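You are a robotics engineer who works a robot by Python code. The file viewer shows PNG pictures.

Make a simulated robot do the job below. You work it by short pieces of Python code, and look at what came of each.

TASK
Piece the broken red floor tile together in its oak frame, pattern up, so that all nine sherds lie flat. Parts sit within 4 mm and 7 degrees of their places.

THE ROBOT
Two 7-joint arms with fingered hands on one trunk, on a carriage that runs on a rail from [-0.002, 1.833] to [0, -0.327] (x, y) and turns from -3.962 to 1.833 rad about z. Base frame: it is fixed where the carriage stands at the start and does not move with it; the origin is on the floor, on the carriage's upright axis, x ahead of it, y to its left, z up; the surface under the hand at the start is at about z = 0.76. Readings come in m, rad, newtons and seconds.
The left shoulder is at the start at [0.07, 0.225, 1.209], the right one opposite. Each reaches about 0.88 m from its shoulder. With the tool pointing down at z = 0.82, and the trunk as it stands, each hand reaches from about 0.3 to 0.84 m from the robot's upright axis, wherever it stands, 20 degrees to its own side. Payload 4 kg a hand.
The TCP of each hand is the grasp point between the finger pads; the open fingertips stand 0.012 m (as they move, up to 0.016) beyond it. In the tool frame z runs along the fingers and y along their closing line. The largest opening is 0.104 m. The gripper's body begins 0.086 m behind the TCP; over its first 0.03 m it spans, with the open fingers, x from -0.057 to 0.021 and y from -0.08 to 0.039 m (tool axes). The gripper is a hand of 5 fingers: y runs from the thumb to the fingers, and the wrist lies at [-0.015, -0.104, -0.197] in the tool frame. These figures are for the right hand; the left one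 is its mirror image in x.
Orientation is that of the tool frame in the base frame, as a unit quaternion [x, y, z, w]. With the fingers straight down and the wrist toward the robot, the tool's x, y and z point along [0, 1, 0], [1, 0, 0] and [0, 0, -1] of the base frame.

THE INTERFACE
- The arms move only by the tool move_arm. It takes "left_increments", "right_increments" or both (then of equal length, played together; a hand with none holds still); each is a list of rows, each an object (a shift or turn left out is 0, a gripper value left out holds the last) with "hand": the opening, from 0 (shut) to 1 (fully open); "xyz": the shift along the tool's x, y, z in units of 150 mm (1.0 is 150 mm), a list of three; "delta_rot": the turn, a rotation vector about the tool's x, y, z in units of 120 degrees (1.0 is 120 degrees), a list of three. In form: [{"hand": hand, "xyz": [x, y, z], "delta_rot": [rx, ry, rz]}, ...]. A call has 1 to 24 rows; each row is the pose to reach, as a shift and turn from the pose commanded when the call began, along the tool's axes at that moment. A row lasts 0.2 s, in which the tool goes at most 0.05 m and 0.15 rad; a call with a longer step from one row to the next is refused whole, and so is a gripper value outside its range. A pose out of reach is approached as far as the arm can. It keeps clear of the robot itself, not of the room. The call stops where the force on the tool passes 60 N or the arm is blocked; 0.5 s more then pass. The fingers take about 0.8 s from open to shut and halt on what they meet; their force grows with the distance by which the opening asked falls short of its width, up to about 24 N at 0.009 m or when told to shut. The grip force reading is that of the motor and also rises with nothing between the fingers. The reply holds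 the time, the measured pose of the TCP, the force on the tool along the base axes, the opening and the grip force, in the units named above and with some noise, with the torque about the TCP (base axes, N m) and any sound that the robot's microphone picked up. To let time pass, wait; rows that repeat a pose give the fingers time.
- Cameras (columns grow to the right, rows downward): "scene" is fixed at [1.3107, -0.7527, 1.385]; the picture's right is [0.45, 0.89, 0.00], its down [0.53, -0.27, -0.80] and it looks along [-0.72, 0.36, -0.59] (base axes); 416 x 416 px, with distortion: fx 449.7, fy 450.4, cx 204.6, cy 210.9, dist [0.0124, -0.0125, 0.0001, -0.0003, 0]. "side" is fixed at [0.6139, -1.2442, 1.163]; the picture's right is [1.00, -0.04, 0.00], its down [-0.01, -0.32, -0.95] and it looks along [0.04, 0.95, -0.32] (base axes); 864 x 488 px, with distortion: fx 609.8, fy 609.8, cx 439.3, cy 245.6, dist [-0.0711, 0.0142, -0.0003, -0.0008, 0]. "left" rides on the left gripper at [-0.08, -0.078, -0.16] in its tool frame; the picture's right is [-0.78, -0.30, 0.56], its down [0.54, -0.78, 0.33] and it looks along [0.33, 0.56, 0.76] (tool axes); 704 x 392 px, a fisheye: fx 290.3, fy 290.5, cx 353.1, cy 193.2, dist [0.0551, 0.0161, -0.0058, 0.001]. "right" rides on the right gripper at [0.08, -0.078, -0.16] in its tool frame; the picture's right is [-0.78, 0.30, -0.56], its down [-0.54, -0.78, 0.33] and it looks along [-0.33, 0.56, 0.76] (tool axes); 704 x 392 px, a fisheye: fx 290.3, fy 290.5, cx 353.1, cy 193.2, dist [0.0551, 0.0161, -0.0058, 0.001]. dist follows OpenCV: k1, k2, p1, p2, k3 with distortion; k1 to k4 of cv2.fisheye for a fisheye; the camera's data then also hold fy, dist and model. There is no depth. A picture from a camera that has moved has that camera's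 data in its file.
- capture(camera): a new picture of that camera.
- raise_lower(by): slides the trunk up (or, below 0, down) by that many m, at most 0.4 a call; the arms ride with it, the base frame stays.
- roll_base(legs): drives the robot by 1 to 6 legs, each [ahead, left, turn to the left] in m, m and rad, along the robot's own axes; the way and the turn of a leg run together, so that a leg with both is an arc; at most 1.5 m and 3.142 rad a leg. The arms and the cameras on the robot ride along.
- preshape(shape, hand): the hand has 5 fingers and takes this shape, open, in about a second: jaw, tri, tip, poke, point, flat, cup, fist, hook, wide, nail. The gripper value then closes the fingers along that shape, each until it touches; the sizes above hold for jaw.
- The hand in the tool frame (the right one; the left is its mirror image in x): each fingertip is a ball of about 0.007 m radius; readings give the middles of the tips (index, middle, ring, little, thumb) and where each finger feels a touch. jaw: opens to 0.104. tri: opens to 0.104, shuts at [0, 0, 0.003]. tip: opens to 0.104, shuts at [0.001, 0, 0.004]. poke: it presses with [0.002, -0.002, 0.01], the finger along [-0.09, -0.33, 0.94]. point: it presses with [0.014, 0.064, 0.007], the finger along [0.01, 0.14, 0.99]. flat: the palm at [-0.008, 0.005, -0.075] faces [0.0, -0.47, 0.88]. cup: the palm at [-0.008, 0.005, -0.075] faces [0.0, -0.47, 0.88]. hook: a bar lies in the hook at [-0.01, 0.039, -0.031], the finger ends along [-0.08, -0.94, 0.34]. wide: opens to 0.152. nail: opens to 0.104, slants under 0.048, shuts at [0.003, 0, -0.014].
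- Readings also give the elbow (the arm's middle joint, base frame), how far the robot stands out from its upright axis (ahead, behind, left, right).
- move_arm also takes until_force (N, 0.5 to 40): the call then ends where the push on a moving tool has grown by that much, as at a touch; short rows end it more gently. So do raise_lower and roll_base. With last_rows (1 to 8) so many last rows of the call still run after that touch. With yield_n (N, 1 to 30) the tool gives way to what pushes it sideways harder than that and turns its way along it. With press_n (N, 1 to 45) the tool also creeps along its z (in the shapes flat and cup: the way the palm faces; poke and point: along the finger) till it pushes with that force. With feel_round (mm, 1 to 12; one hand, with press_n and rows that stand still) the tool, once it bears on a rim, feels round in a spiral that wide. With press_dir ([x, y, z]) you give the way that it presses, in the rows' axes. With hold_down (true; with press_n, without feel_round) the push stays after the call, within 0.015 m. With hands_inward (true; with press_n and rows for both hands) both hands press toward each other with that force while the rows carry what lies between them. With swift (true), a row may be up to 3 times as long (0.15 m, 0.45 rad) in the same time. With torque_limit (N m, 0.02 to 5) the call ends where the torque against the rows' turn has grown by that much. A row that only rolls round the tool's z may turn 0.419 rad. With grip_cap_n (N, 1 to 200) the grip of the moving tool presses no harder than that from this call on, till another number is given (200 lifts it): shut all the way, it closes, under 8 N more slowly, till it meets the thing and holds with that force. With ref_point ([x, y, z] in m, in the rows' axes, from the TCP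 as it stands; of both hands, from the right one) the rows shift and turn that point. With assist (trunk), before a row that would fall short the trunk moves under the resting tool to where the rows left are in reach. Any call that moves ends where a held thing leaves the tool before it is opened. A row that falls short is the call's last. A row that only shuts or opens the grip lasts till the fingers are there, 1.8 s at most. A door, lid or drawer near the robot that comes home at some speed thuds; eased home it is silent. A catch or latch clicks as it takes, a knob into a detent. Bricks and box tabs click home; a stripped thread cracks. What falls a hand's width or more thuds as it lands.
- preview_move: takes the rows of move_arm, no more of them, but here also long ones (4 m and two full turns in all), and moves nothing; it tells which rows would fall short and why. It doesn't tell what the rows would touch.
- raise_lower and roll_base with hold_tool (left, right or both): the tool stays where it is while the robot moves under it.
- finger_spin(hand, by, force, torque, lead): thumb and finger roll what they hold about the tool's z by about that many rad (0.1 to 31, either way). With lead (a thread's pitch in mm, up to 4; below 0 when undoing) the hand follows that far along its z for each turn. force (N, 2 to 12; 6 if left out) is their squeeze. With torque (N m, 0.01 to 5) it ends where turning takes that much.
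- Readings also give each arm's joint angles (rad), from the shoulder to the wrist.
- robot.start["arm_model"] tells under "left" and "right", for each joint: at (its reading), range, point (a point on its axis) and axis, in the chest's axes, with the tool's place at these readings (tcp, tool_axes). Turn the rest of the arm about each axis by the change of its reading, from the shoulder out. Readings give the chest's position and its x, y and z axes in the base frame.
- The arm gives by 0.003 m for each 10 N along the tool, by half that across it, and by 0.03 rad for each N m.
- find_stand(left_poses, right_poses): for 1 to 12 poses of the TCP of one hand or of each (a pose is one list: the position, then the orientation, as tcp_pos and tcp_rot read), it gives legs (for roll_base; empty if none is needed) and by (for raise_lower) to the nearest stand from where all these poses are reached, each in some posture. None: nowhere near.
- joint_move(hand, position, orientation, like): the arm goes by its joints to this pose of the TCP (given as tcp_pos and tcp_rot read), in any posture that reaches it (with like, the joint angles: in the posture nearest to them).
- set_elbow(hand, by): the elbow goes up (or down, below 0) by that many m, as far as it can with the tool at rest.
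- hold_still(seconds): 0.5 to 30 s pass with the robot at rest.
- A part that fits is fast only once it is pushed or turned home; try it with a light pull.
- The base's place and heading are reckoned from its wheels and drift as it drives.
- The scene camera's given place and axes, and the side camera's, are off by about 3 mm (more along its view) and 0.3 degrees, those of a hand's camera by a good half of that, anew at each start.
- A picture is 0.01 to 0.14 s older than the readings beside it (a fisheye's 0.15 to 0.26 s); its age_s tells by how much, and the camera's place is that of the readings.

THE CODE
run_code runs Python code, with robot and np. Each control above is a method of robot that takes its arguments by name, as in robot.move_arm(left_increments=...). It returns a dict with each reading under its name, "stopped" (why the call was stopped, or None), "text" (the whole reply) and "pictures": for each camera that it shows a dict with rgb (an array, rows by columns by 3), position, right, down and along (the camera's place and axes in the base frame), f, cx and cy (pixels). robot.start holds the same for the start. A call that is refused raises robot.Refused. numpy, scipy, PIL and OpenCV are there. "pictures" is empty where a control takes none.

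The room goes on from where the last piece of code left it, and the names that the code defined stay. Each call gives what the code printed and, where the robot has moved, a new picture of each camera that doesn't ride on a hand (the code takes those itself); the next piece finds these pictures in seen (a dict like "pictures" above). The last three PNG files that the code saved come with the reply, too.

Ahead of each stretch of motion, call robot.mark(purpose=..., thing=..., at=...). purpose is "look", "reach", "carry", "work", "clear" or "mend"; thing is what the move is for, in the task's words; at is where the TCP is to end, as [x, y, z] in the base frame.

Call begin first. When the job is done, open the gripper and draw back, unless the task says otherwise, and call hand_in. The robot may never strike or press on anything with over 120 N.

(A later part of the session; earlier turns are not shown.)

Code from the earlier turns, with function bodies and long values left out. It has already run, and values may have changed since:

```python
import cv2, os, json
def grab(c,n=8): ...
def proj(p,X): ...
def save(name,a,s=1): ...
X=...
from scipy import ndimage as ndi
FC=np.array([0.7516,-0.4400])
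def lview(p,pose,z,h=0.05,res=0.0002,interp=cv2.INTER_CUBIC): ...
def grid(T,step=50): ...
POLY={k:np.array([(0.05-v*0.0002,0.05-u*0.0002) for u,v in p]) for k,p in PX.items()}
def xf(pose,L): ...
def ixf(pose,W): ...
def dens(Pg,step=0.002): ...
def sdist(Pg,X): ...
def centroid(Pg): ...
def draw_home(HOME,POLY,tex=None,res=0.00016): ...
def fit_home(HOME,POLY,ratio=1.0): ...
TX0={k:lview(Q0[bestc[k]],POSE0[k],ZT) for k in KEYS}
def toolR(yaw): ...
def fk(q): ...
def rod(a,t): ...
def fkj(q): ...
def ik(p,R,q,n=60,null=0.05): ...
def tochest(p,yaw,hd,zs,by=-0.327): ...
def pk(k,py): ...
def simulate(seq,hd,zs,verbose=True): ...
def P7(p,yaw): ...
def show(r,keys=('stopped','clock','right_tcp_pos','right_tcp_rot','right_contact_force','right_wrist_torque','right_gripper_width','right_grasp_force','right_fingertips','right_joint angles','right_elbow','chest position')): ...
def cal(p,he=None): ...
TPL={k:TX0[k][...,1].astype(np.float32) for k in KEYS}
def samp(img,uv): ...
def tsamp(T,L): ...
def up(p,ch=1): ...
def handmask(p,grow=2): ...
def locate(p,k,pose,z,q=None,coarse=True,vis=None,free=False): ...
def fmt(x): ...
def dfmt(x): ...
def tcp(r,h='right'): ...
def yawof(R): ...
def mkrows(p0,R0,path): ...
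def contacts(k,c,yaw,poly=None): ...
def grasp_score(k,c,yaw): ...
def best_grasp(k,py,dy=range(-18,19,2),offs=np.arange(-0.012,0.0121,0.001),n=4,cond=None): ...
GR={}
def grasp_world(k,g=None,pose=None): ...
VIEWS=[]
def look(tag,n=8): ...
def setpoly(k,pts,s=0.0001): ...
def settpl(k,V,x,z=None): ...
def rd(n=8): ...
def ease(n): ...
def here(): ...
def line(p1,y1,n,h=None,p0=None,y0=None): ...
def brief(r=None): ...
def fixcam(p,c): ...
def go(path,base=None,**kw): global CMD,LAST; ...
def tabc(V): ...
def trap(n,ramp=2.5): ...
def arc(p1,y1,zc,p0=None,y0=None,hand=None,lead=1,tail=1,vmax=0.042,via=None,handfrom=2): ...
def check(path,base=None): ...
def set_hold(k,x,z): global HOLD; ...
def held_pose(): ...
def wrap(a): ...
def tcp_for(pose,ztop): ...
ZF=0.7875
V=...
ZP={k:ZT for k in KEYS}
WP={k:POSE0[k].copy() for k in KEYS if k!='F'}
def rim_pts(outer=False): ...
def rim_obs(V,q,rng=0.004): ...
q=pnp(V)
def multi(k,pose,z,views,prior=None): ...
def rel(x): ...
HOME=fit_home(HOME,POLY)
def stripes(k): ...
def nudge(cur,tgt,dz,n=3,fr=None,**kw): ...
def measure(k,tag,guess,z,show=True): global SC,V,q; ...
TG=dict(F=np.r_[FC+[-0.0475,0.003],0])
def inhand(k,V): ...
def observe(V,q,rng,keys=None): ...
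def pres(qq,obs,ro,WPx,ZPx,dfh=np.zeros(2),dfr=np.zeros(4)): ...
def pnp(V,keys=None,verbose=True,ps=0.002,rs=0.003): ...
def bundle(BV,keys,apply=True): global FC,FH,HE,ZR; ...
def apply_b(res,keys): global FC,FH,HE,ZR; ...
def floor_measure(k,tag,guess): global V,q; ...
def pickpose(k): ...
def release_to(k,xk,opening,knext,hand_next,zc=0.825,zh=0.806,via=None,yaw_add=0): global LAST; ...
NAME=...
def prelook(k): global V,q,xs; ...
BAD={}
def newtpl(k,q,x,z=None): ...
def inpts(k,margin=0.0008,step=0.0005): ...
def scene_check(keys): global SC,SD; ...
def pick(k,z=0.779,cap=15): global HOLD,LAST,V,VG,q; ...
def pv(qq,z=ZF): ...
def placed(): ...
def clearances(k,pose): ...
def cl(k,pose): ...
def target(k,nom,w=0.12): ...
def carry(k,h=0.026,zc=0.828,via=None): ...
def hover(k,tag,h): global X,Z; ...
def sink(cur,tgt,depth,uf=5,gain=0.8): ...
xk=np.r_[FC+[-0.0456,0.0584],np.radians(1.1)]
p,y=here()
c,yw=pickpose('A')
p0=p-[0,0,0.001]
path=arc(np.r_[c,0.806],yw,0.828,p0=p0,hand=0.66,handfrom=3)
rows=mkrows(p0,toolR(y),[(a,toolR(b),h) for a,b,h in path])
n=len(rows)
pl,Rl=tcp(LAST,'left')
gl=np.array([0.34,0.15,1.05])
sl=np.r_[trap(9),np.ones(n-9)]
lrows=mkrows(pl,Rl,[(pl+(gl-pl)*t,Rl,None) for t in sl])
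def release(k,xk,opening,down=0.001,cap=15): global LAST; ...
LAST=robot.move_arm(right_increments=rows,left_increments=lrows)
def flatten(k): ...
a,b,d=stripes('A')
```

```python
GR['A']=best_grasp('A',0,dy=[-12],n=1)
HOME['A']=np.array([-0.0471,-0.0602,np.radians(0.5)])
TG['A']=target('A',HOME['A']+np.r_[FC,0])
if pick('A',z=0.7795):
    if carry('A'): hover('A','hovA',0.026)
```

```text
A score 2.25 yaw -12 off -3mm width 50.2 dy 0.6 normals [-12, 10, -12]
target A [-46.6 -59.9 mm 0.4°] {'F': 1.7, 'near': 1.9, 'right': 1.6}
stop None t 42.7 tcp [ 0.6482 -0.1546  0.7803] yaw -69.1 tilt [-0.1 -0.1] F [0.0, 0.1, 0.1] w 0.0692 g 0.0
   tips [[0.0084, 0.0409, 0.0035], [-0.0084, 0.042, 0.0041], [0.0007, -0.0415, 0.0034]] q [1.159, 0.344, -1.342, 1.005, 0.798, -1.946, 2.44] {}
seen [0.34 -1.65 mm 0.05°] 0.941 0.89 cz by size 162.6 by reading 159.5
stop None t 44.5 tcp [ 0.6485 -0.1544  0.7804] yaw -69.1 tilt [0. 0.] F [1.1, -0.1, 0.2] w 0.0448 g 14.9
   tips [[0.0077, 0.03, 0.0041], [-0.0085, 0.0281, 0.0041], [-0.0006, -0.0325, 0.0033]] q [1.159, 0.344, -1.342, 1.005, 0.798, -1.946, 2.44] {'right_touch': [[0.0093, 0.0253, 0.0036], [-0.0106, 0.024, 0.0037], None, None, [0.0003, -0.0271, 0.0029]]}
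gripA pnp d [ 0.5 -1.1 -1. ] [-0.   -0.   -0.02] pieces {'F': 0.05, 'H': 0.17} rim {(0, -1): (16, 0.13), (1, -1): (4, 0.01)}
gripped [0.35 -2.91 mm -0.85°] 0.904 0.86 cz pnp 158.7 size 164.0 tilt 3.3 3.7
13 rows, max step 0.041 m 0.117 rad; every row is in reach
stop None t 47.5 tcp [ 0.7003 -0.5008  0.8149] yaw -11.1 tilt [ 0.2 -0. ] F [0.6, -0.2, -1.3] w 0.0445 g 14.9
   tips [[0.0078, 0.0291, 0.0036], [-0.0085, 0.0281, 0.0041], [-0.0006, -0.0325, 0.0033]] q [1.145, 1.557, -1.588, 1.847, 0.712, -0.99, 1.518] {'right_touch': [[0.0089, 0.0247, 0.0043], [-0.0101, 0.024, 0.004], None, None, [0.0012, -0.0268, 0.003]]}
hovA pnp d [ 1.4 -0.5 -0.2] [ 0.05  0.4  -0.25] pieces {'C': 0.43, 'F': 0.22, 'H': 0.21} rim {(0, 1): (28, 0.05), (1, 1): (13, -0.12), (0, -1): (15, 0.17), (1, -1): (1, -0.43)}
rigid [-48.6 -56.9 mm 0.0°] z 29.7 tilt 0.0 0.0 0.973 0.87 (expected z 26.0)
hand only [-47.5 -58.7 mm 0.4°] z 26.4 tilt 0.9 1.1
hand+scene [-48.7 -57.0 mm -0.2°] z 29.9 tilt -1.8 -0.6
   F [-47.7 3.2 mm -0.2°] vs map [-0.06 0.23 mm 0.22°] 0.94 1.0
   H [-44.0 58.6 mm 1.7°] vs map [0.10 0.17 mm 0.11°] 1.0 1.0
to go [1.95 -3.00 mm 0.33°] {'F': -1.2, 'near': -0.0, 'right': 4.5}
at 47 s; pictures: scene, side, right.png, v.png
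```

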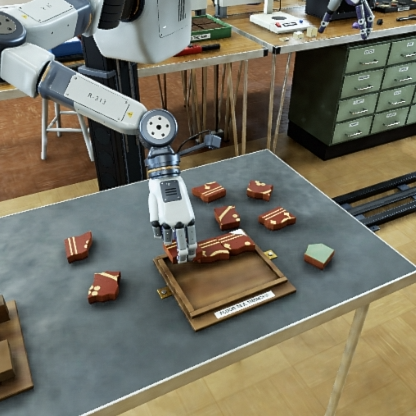

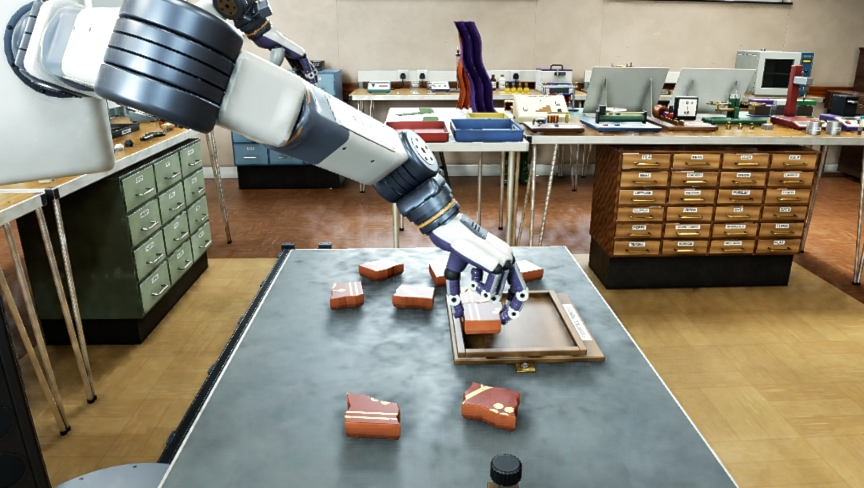

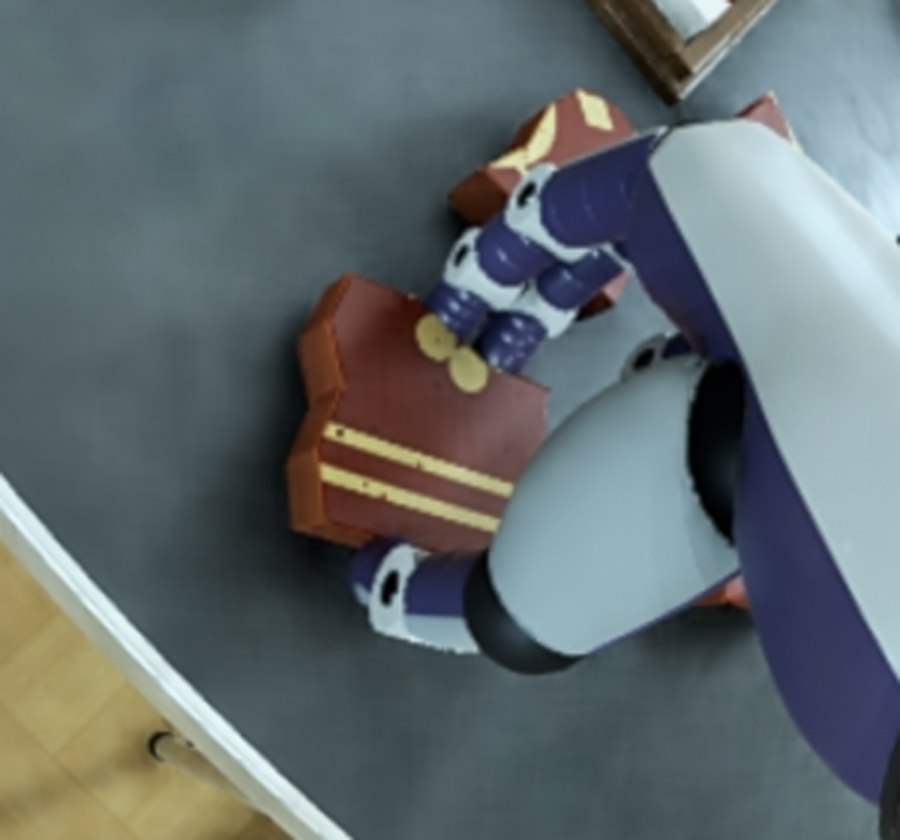

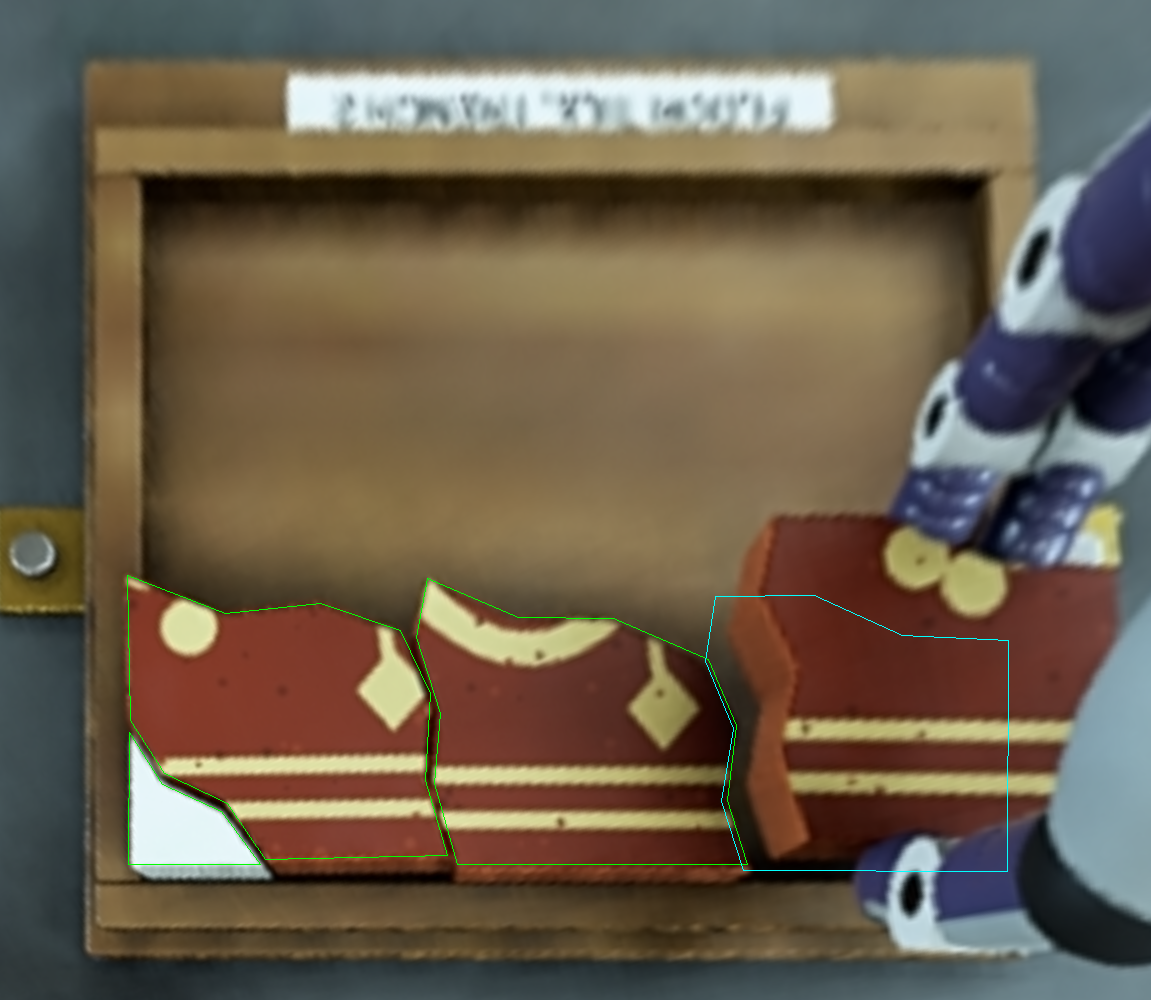

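```python
pnp.__defaults__=(None,True,0.002,0.0025)
WP['F']=np.r_[FC+[-0.0477,0.0031],np.radians(-0.25)]; WP['H']=np.r_[FC+[-0.0440,0.0585],np.radians(1.7)]
HOLD['cz']=0.1603
def sideover(k,x,z,name='v2.png',cams=('side','scene')):
    ims=[]
    for c in cams:
        S_=fixcam(grab(c,6),c); W=xf(x[:3],POLY[k]); ctr=proj(S_,np.r_[x[:2],z-0.008]); u0,v0=int(ctr[0])-40,int(ctr[1])-32
        T=cv2.resize(np.clip(S_['rgb'][v0:v0+64,u0:u0+80],0,255).astype(np.uint8),None,fx=10,fy=10,interpolation=cv2.INTER_CUBIC)
        uv=(proj(S_,np.c_[W,np.full(len(W),z)])-[u0,v0]+0.5)*10-0.5
        cv2.polylines(T,[np.round(uv).astype(np.int32)],True,(0,255,0),1); ims.append(T)
    save(name,np.hstack(ims))
nudge(np.r_[FC+[-0.0481,-0.0577],np.radians(0.1)],TG['A']+[0.0003,0,0],-0.009); brief(); hover('A','lowA',0.019); sideover('A',X,Z)
```

```text
stop None t 48.3 tcp [ 0.7038 -0.5021  0.8043] yaw -11.1 tilt [ 0.2 -0. ] F [0.5, -0.8, -0.5] w 0.0445 g 14.8
   tips [[0.0078, 0.0291, 0.0036], [-0.0085, 0.0281, 0.0041], [-0.0006, -0.0325, 0.0033]] q [1.129, 1.545, -1.597, 1.824, 0.696, -0.965, 1.532] {'right_touch': [[0.0089, 0.0258, 0.0037], [-0.0102, 0.0236, 0.0043], None, None, [0.0017, -0.0268, 0.0033]]}
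lowA pnp d [0.7 1.9 1.8] [-0.01  0.14 -0.04] pieces {'C': 0.25, 'F': 0.14, 'H': 0.15} rim {(0, 1): (28, 0.0), (1, 1): (14, -0.04), (0, -1): (13, 0.2), (1, -1): (1, -0.48)}
rigid [-45.4 -59.6 mm 0.2°] z 19.2 tilt 0.0 0.0 0.981 0.88 (expected z 19.0)
hand only [-45.0 -60.1 mm 0.4°] z 18.2 tilt 0.9 0.8
hand+scene [-45.1 -60.0 mm 0.4°] z 18.4 tilt 0.7 0.6
   F [-47.6 3.2 mm -0.3°] vs map [0.12 0.08 mm -0.01°] 0.94 1.0
   H [-43.9 58.6 mm 1.7°] vs map [0.12 0.10 mm -0.04°] 0.99 1.0
to go [-1.24 -0.29 mm 0.19°] {'F': 1.2, 'near': 3.2, 'right': 1.8}
at 48 s; pictures: scene, side, v.png, v2.png
```

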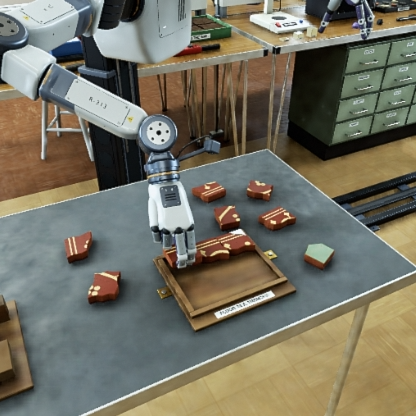

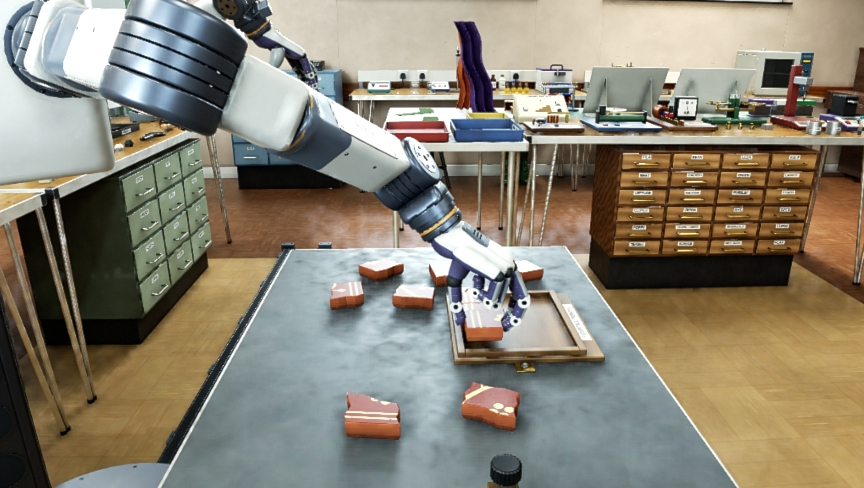

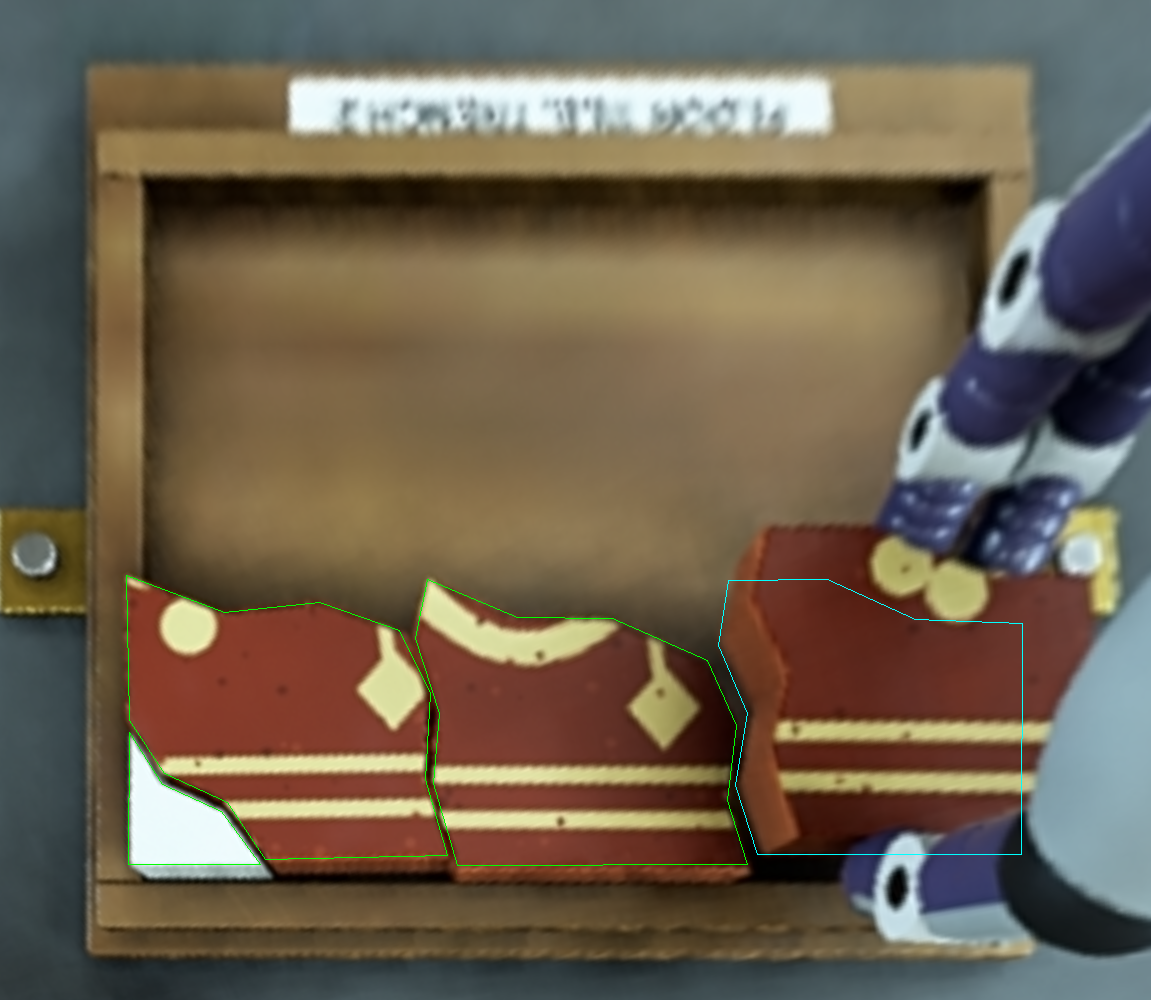

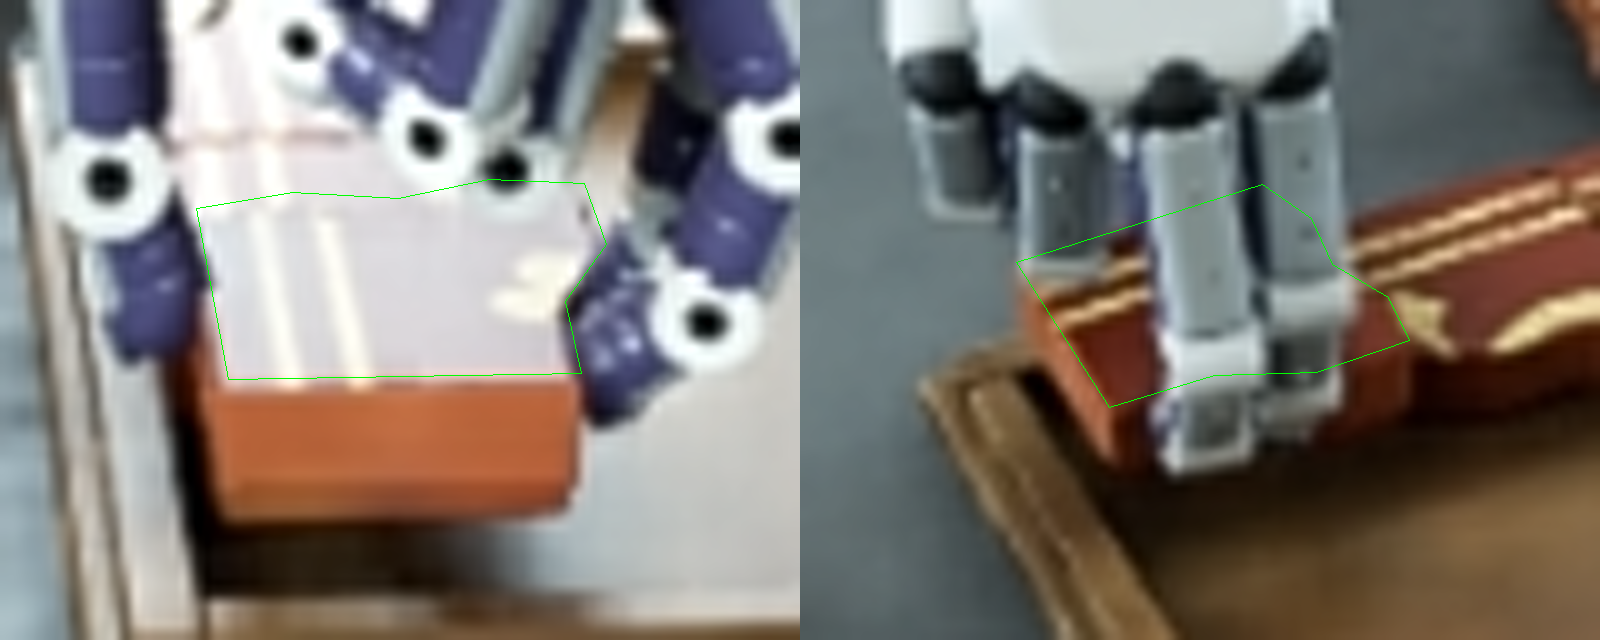

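```python
sink(np.r_[FC+[-0.0451,-0.0600],np.radians(0.3)],np.r_[FC+[-0.0473,-0.0601],np.radians(0.4)],0.0183,uf=6,gain=0.9)
hover('A','downA',0); x=floor_measure('A','downA',X); print(cl('A',x)); print(inhand('A',V),inhand('A',VIEWS[-3]))
```

```text
stop None t 49.7 tcp [ 0.7016 -0.5016  0.7887] yaw -10.7 tilt [0.2 0.1] F [0.8, 0.5, 1.4] w 0.0445 g 15.7
   tips [[0.0078, 0.0291, 0.0036], [-0.0085, 0.0281, 0.0041], [-0.0006, -0.0325, 0.0033]] q [1.098, 1.525, -1.613, 1.805, 0.66, -0.93, 1.571] {'right_touch': [[0.0095, 0.0252, 0.0042], [-0.0104, 0.0243, 0.0048], None, None, [0.0027, -0.0292, 0.004]]}
   sank 15.6 [0.05, 0.04, -0.05]
downA pnp d [ 0.7  1.1 -0.5] [-0.17  0.13  0.13] pieces {'C': 0.27, 'F': 0.11, 'H': 0.17} rim {(0, 1): (28, 0.0), (1, 1): (13, -0.0), (0, -1): (13, 0.5), (1, -1): (3, -0.5)}
rigid [-47.5 -58.8 mm 0.7°] z 0.3 tilt 0.0 0.0 0.979 0.88 (expected z 0.0)
hand only [-47.1 -59.4 mm 1.0°] z -0.8 tilt 1.0 1.1
hand+scene [-47.5 -58.8 mm 0.7°] z 0.4 tilt -0.1 0.2
   F [-47.6 3.1 mm -0.2°] vs map [0.11 0.01 mm 0.09°] 0.98 1.0
   H [-43.9 58.6 mm 1.7°] vs map [0.13 0.10 mm -0.04°] 0.99 1.0
to go [0.87 -1.06 mm -0.30°] {'F': 0.9, 'near': 0.9, 'right': 2.5}
downA pnp d [ 0.7  1.1 -0.5] [-0.17  0.14  0.14] pieces {'C': 0.27, 'F': 0.13, 'H': 0.17} rim {(0, 1): (28, 0.01), (1, 1): (13, -0.0), (0, -1): (14, 0.48), (1, -1): (3, -0.53)}
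A at floor height [-47.3 -59.0 mm 0.7°] 0.979 0.88 | free [-47.0 -59.4 mm 1.0°] z -0.8 tilt 1.0 1.1
{'F': 1.1, 'near': 1.1, 'right': 2.4}
[320.6  234.11 370.3  251.65] [320.67 234.21 370.21 251.63]
at 50 s; pictures: scene, side, v.png
```

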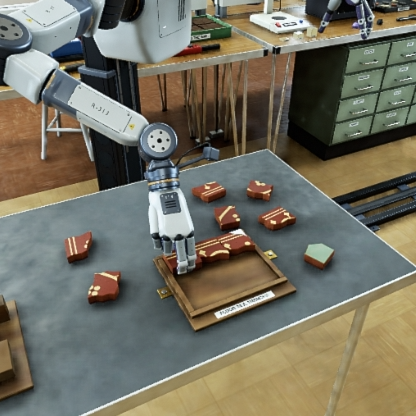

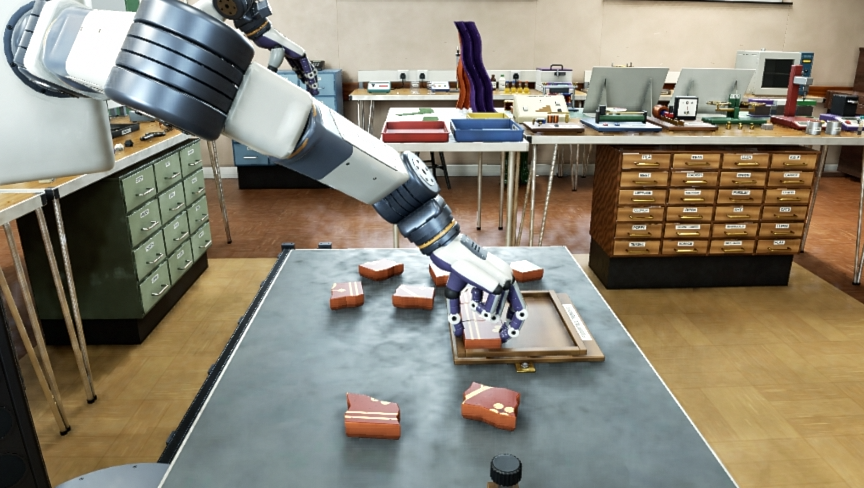

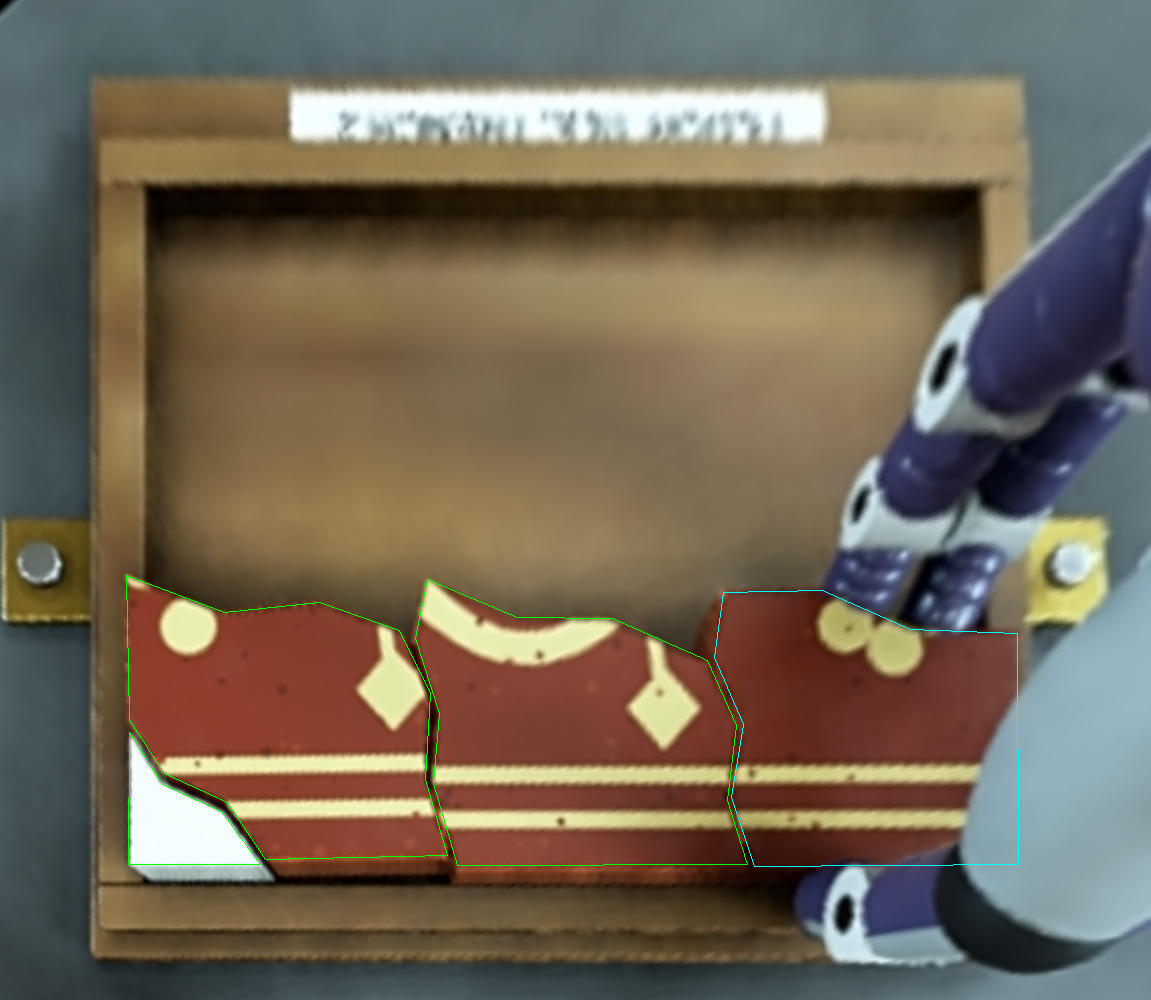

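```python
def next_piece(k,xk,opening,kn,hand_next,down=0.0,zc=0.826,zh=0.806,via=None):
    p,y=here(); p0=p-[0,0,down]; c,yw=pickpose(kn)
    path=arc(np.r_[c,zh],yw,zc,p0=p0,hand=hand_next,handfrom=3,via=via)
    if not check(path+[(np.r_[c,0.779],yw,None)][:24-len(path)]): return False
    release(k,xk,opening,down)
    robot.mark(purpose='reach',thing=NAME[kn],at=[float(c[0]),float(c[1]),0.779])
    go(path,base=(p0,y)); brief(); return True
if next_piece('A',x,0.58,'E',0.64):
    prelook('E'); scene_check('FHA')
```

```text
12 rows, max step 0.040 m 0.051 rad; every row is in reach
stop None t 51.1 tcp [ 0.7009 -0.5013  0.787 ] yaw -10.7 tilt [ 0.2 -0. ] F [-0.4, 0.0, -0.6] w 0.0616 g 0.1
   tips [[0.0078, 0.0369, 0.0035], [-0.0086, 0.0378, 0.0034], [-0.0004, -0.0395, 0.0031]] q [1.096, 1.524, -1.614, 1.805, 0.656, -0.93, 1.574] {}
stop None t 53.8 tcp [ 0.5026 -0.3339  0.8042] yaw 8.2 tilt [0.1 0.1] F [0.3, 0.6, -1.0] w 0.0671 g 0.0
   tips [[0.0096, 0.0406, 0.0042], [-0.009, 0.0402, 0.0045], [0.0006, -0.041, 0.0023]] q [1.082, 1.297, -1.682, 2.398, 0.386, -1.414, 1.833] {}
preE pnp d [-0.4  1.8  0.1] [-0.06  0.02 -0.18] pieces {'D': 0.07, 'E': 0.08, 'B': 0.04, 'H': 0.24} rim {(0, 1): (28, -0.01), (1, 1): (3, 0.16), (1, -1): (5, -0.06)}
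E [0.5024 -0.3349 8.4°] [-0.10 -0.03 mm -0.06°] 0.969 0.95
scene F [-47.7 3.4 mm -0.2°] vs map [-0.01 0.32 mm 0.00°] 0.97 0.98
scene H [-44.0 58.9 mm 1.7°] vs map [-0.03 0.38 mm 0.04°] 0.96 0.97
scene A [-47.6 -58.7 mm 0.5°] vs map [-0.28 0.30 mm -0.17°] 0.96 0.98
at 54 s; pictures: scene, side, v.png, v2.png, right.png
```

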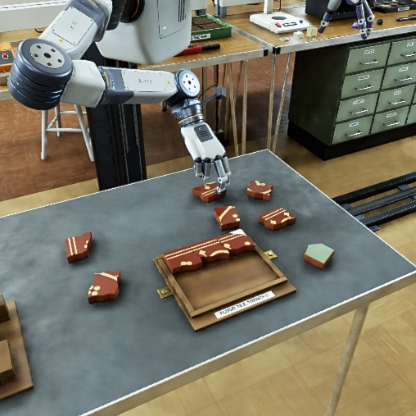

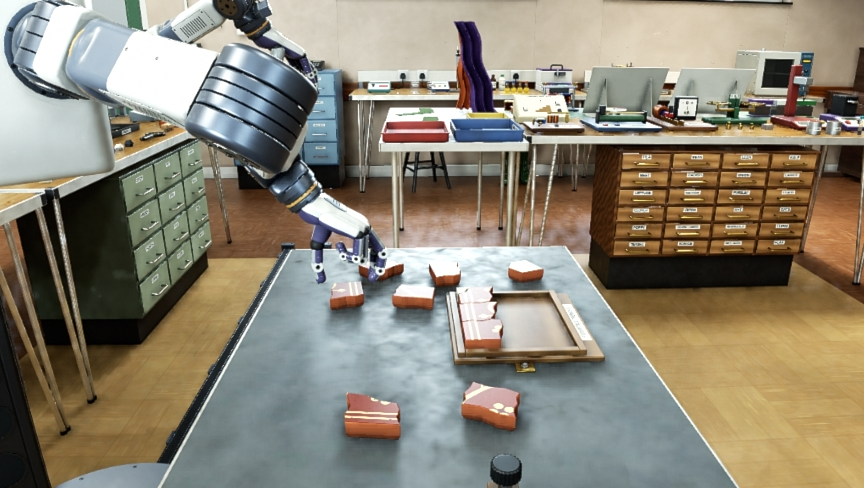

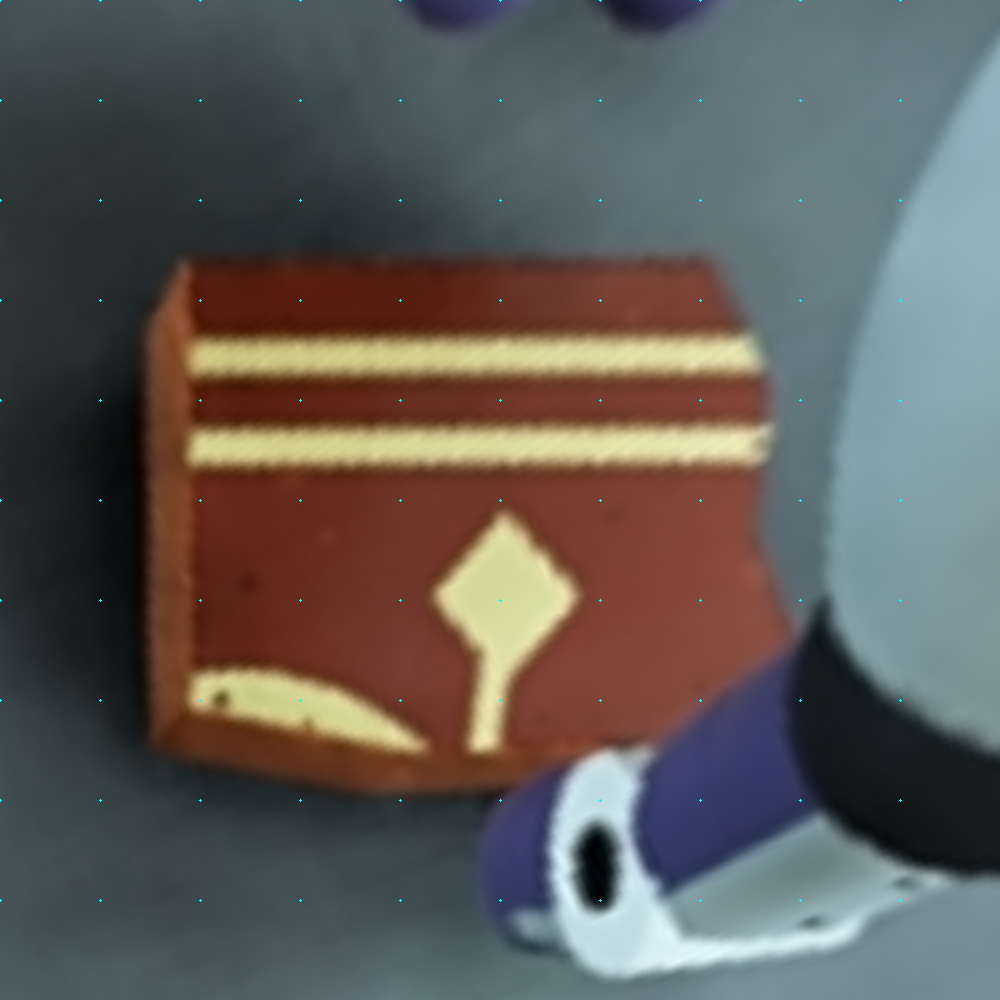

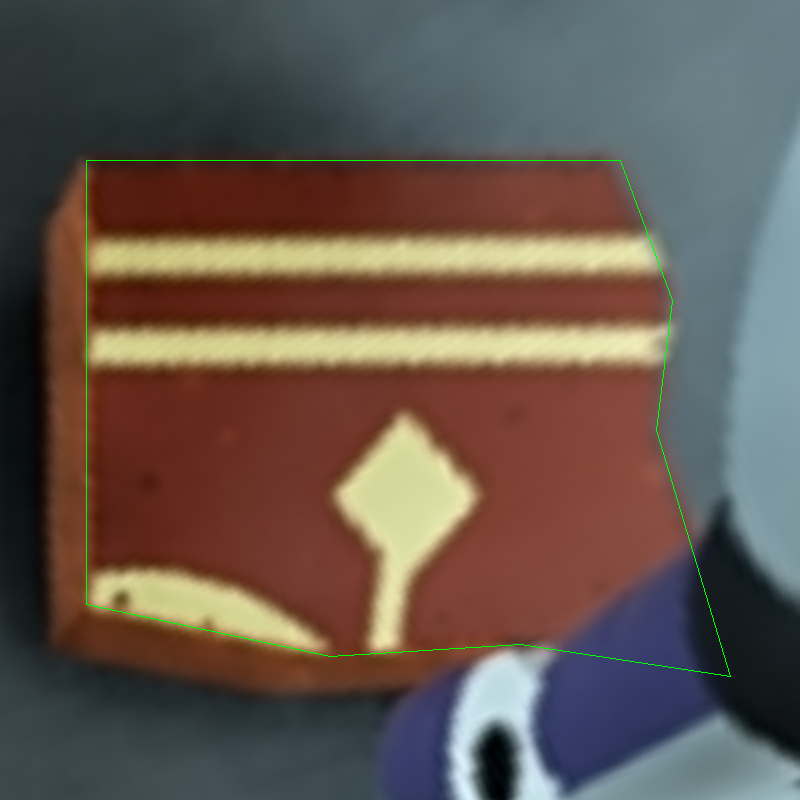

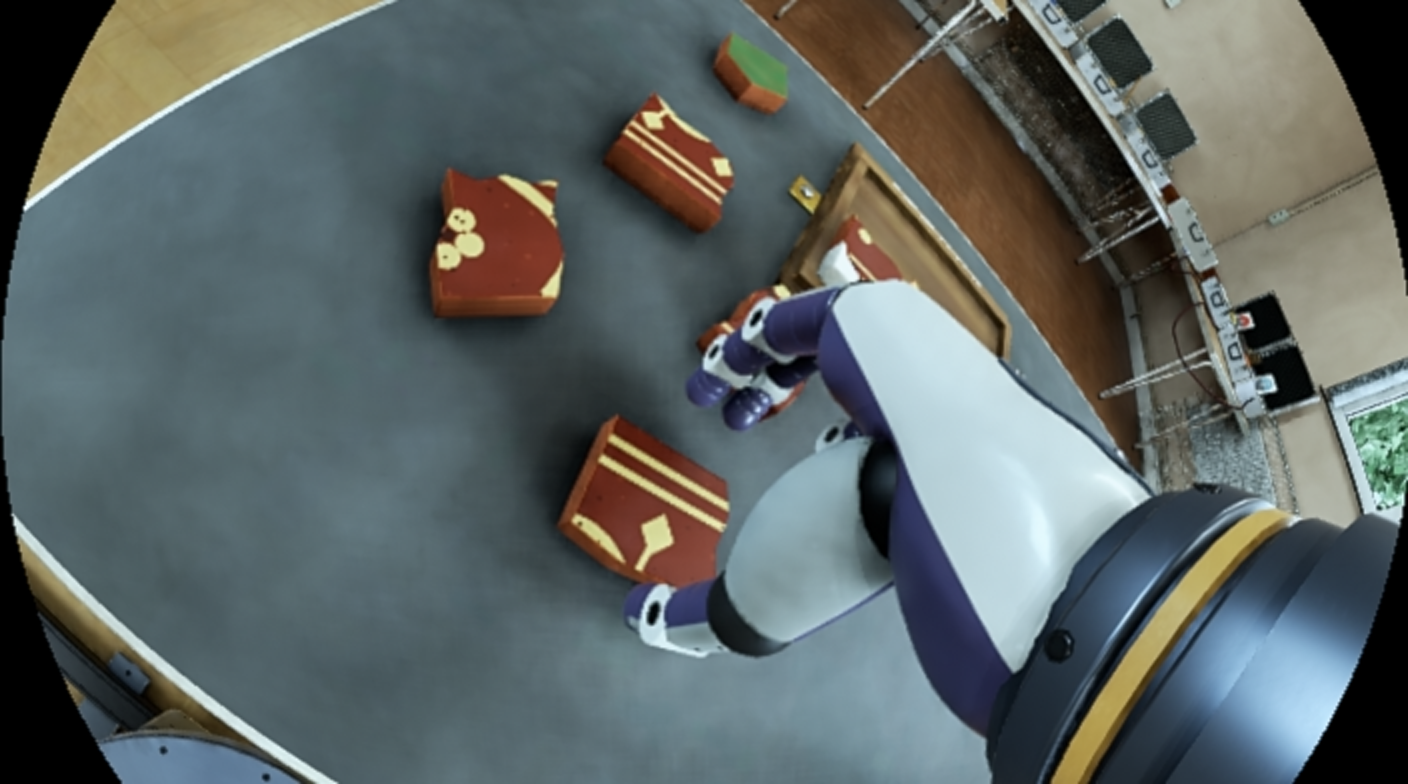

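```python
WP['A']=np.r_[FC+[-0.0475,-0.0590],np.radians(0.6)]
setpoly('E',[(187,259),(713,256),(776,402),(757,530),(840,777),(620,746),(420,753),(188,705)])
newtpl('E',q,xs); WP['E']=xs; flatten('E')
a,b,d=stripes('E'); print(np.degrees(a),b,d)
HOME['E']=np.array([0.0498,0.0581,a]); TG['E']=HOME['E']+np.r_[FC,0]; print(cl('E',TG['E']))
GR['E']=best_grasp('E',0,n=1)
if pick('E',z=0.7793):
    if carry('E',h=0.012): hover('E','hovE',0.012); sideover('E',X,Z)
```

```text
E hidden part 0.045
-0.2918752757733662 0.010007930089334717 -0.009000645587992082
{'far': 1.4, 'left': 1.3}
E score 0.02 yaw 0 off 0mm width 49.3 dy -0.0 normals [0, 0, -2]
stop None t 55.1 tcp [ 0.501  -0.3332  0.7781] yaw 8.8 tilt [0.1 0.1] F [0.6, -0.2, 0.7] w 0.0671 g 0.1
   tips [[0.0096, 0.0406, 0.0042], [-0.009, 0.0402, 0.0045], [0.0006, -0.041, 0.0023]] q [1.025, 1.271, -1.707, 2.351, 0.311, -1.375, 1.864] {}
seen [0.69 -0.36 mm 0.01°] 0.989 0.88 cz by size 160.1 by reading 159.0
stop None t 56.9 tcp [ 0.5014 -0.3334  0.7783] yaw 8.6 tilt [0.1 0.1] F [0.2, -0.2, 0.6] w 0.0427 g 14.8
   tips [[0.0096, 0.0288, 0.0038], [-0.0079, 0.0284, 0.0039], [-0.0003, -0.0311, 0.0034]] q [1.026, 1.271, -1.707, 2.351, 0.311, -1.375, 1.862] {'right_touch': [[0.0091, 0.022, 0.0036], [-0.0079, 0.0229, 0.0038], None, None, [-0.0007, -0.0264, 0.003]]}
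gripE pnp d [-1.8  1.   1.2] [-0.13  0.13 -0.03] pieces {'D': 0.04, 'B': 0.04, 'F': 0.06} rim {(0, 1): (28, 0.04), (1, 1): (5, -0.05), (1, -1): (11, -0.16)}
gripped [0.25 -0.58 mm -0.35°] 0.985 0.84 cz pnp 160.4 size 159.2 tilt -0.1 0.2
12 rows, max step 0.040 m 0.019 rad; every row is in reach
stop None t 59.7 tcp [ 0.8005 -0.3805  0.798 ] yaw 0.6 tilt [ 0.  -0.2] F [-0.1, 0.2, -1.1] w 0.0425 g 14.8
   tips [[0.0096, 0.0288, 0.0038], [-0.0091, 0.0278, 0.0038], [-0.0003, -0.0311, 0.0034]] q [1.265, 1.155, -1.613, 1.384, 0.869, -0.89, 1.194] {'right_touch': [[0.0089, 0.0228, 0.004], [-0.0094, 0.0228, 0.0043], None, None, [0.0001, -0.0257, 0.0033]]}
hovE pnp d [0.4 0.4 2.9] [ 0.18  0.03 -0.01] pieces {'B': 0.25, 'H': 0.23} rim {(1, 1): (14, 0.02), (1, -1): (6, 0.04)}
rigid [51.1 57.0 mm -0.3°] z 12.9 tilt 0.0 0.0 0.977 0.84 (expected z 12.0)
hand only [50.8 57.4 mm 0.1°] z 13.4 tilt -0.4 0.9
hand+scene [51.3 56.9 mm 0.2°] z 12.5 tilt 0.0 0.9
   H [-44.0 58.7 mm 1.5°] vs map [-0.01 0.17 mm -0.25°] 0.98 0.55
to go [-1.27 1.10 mm 0.04°] {'far': 0.2, 'left': 2.4}
at 60 s; pictures: scene, side, right.png, v.png, v2.png
```

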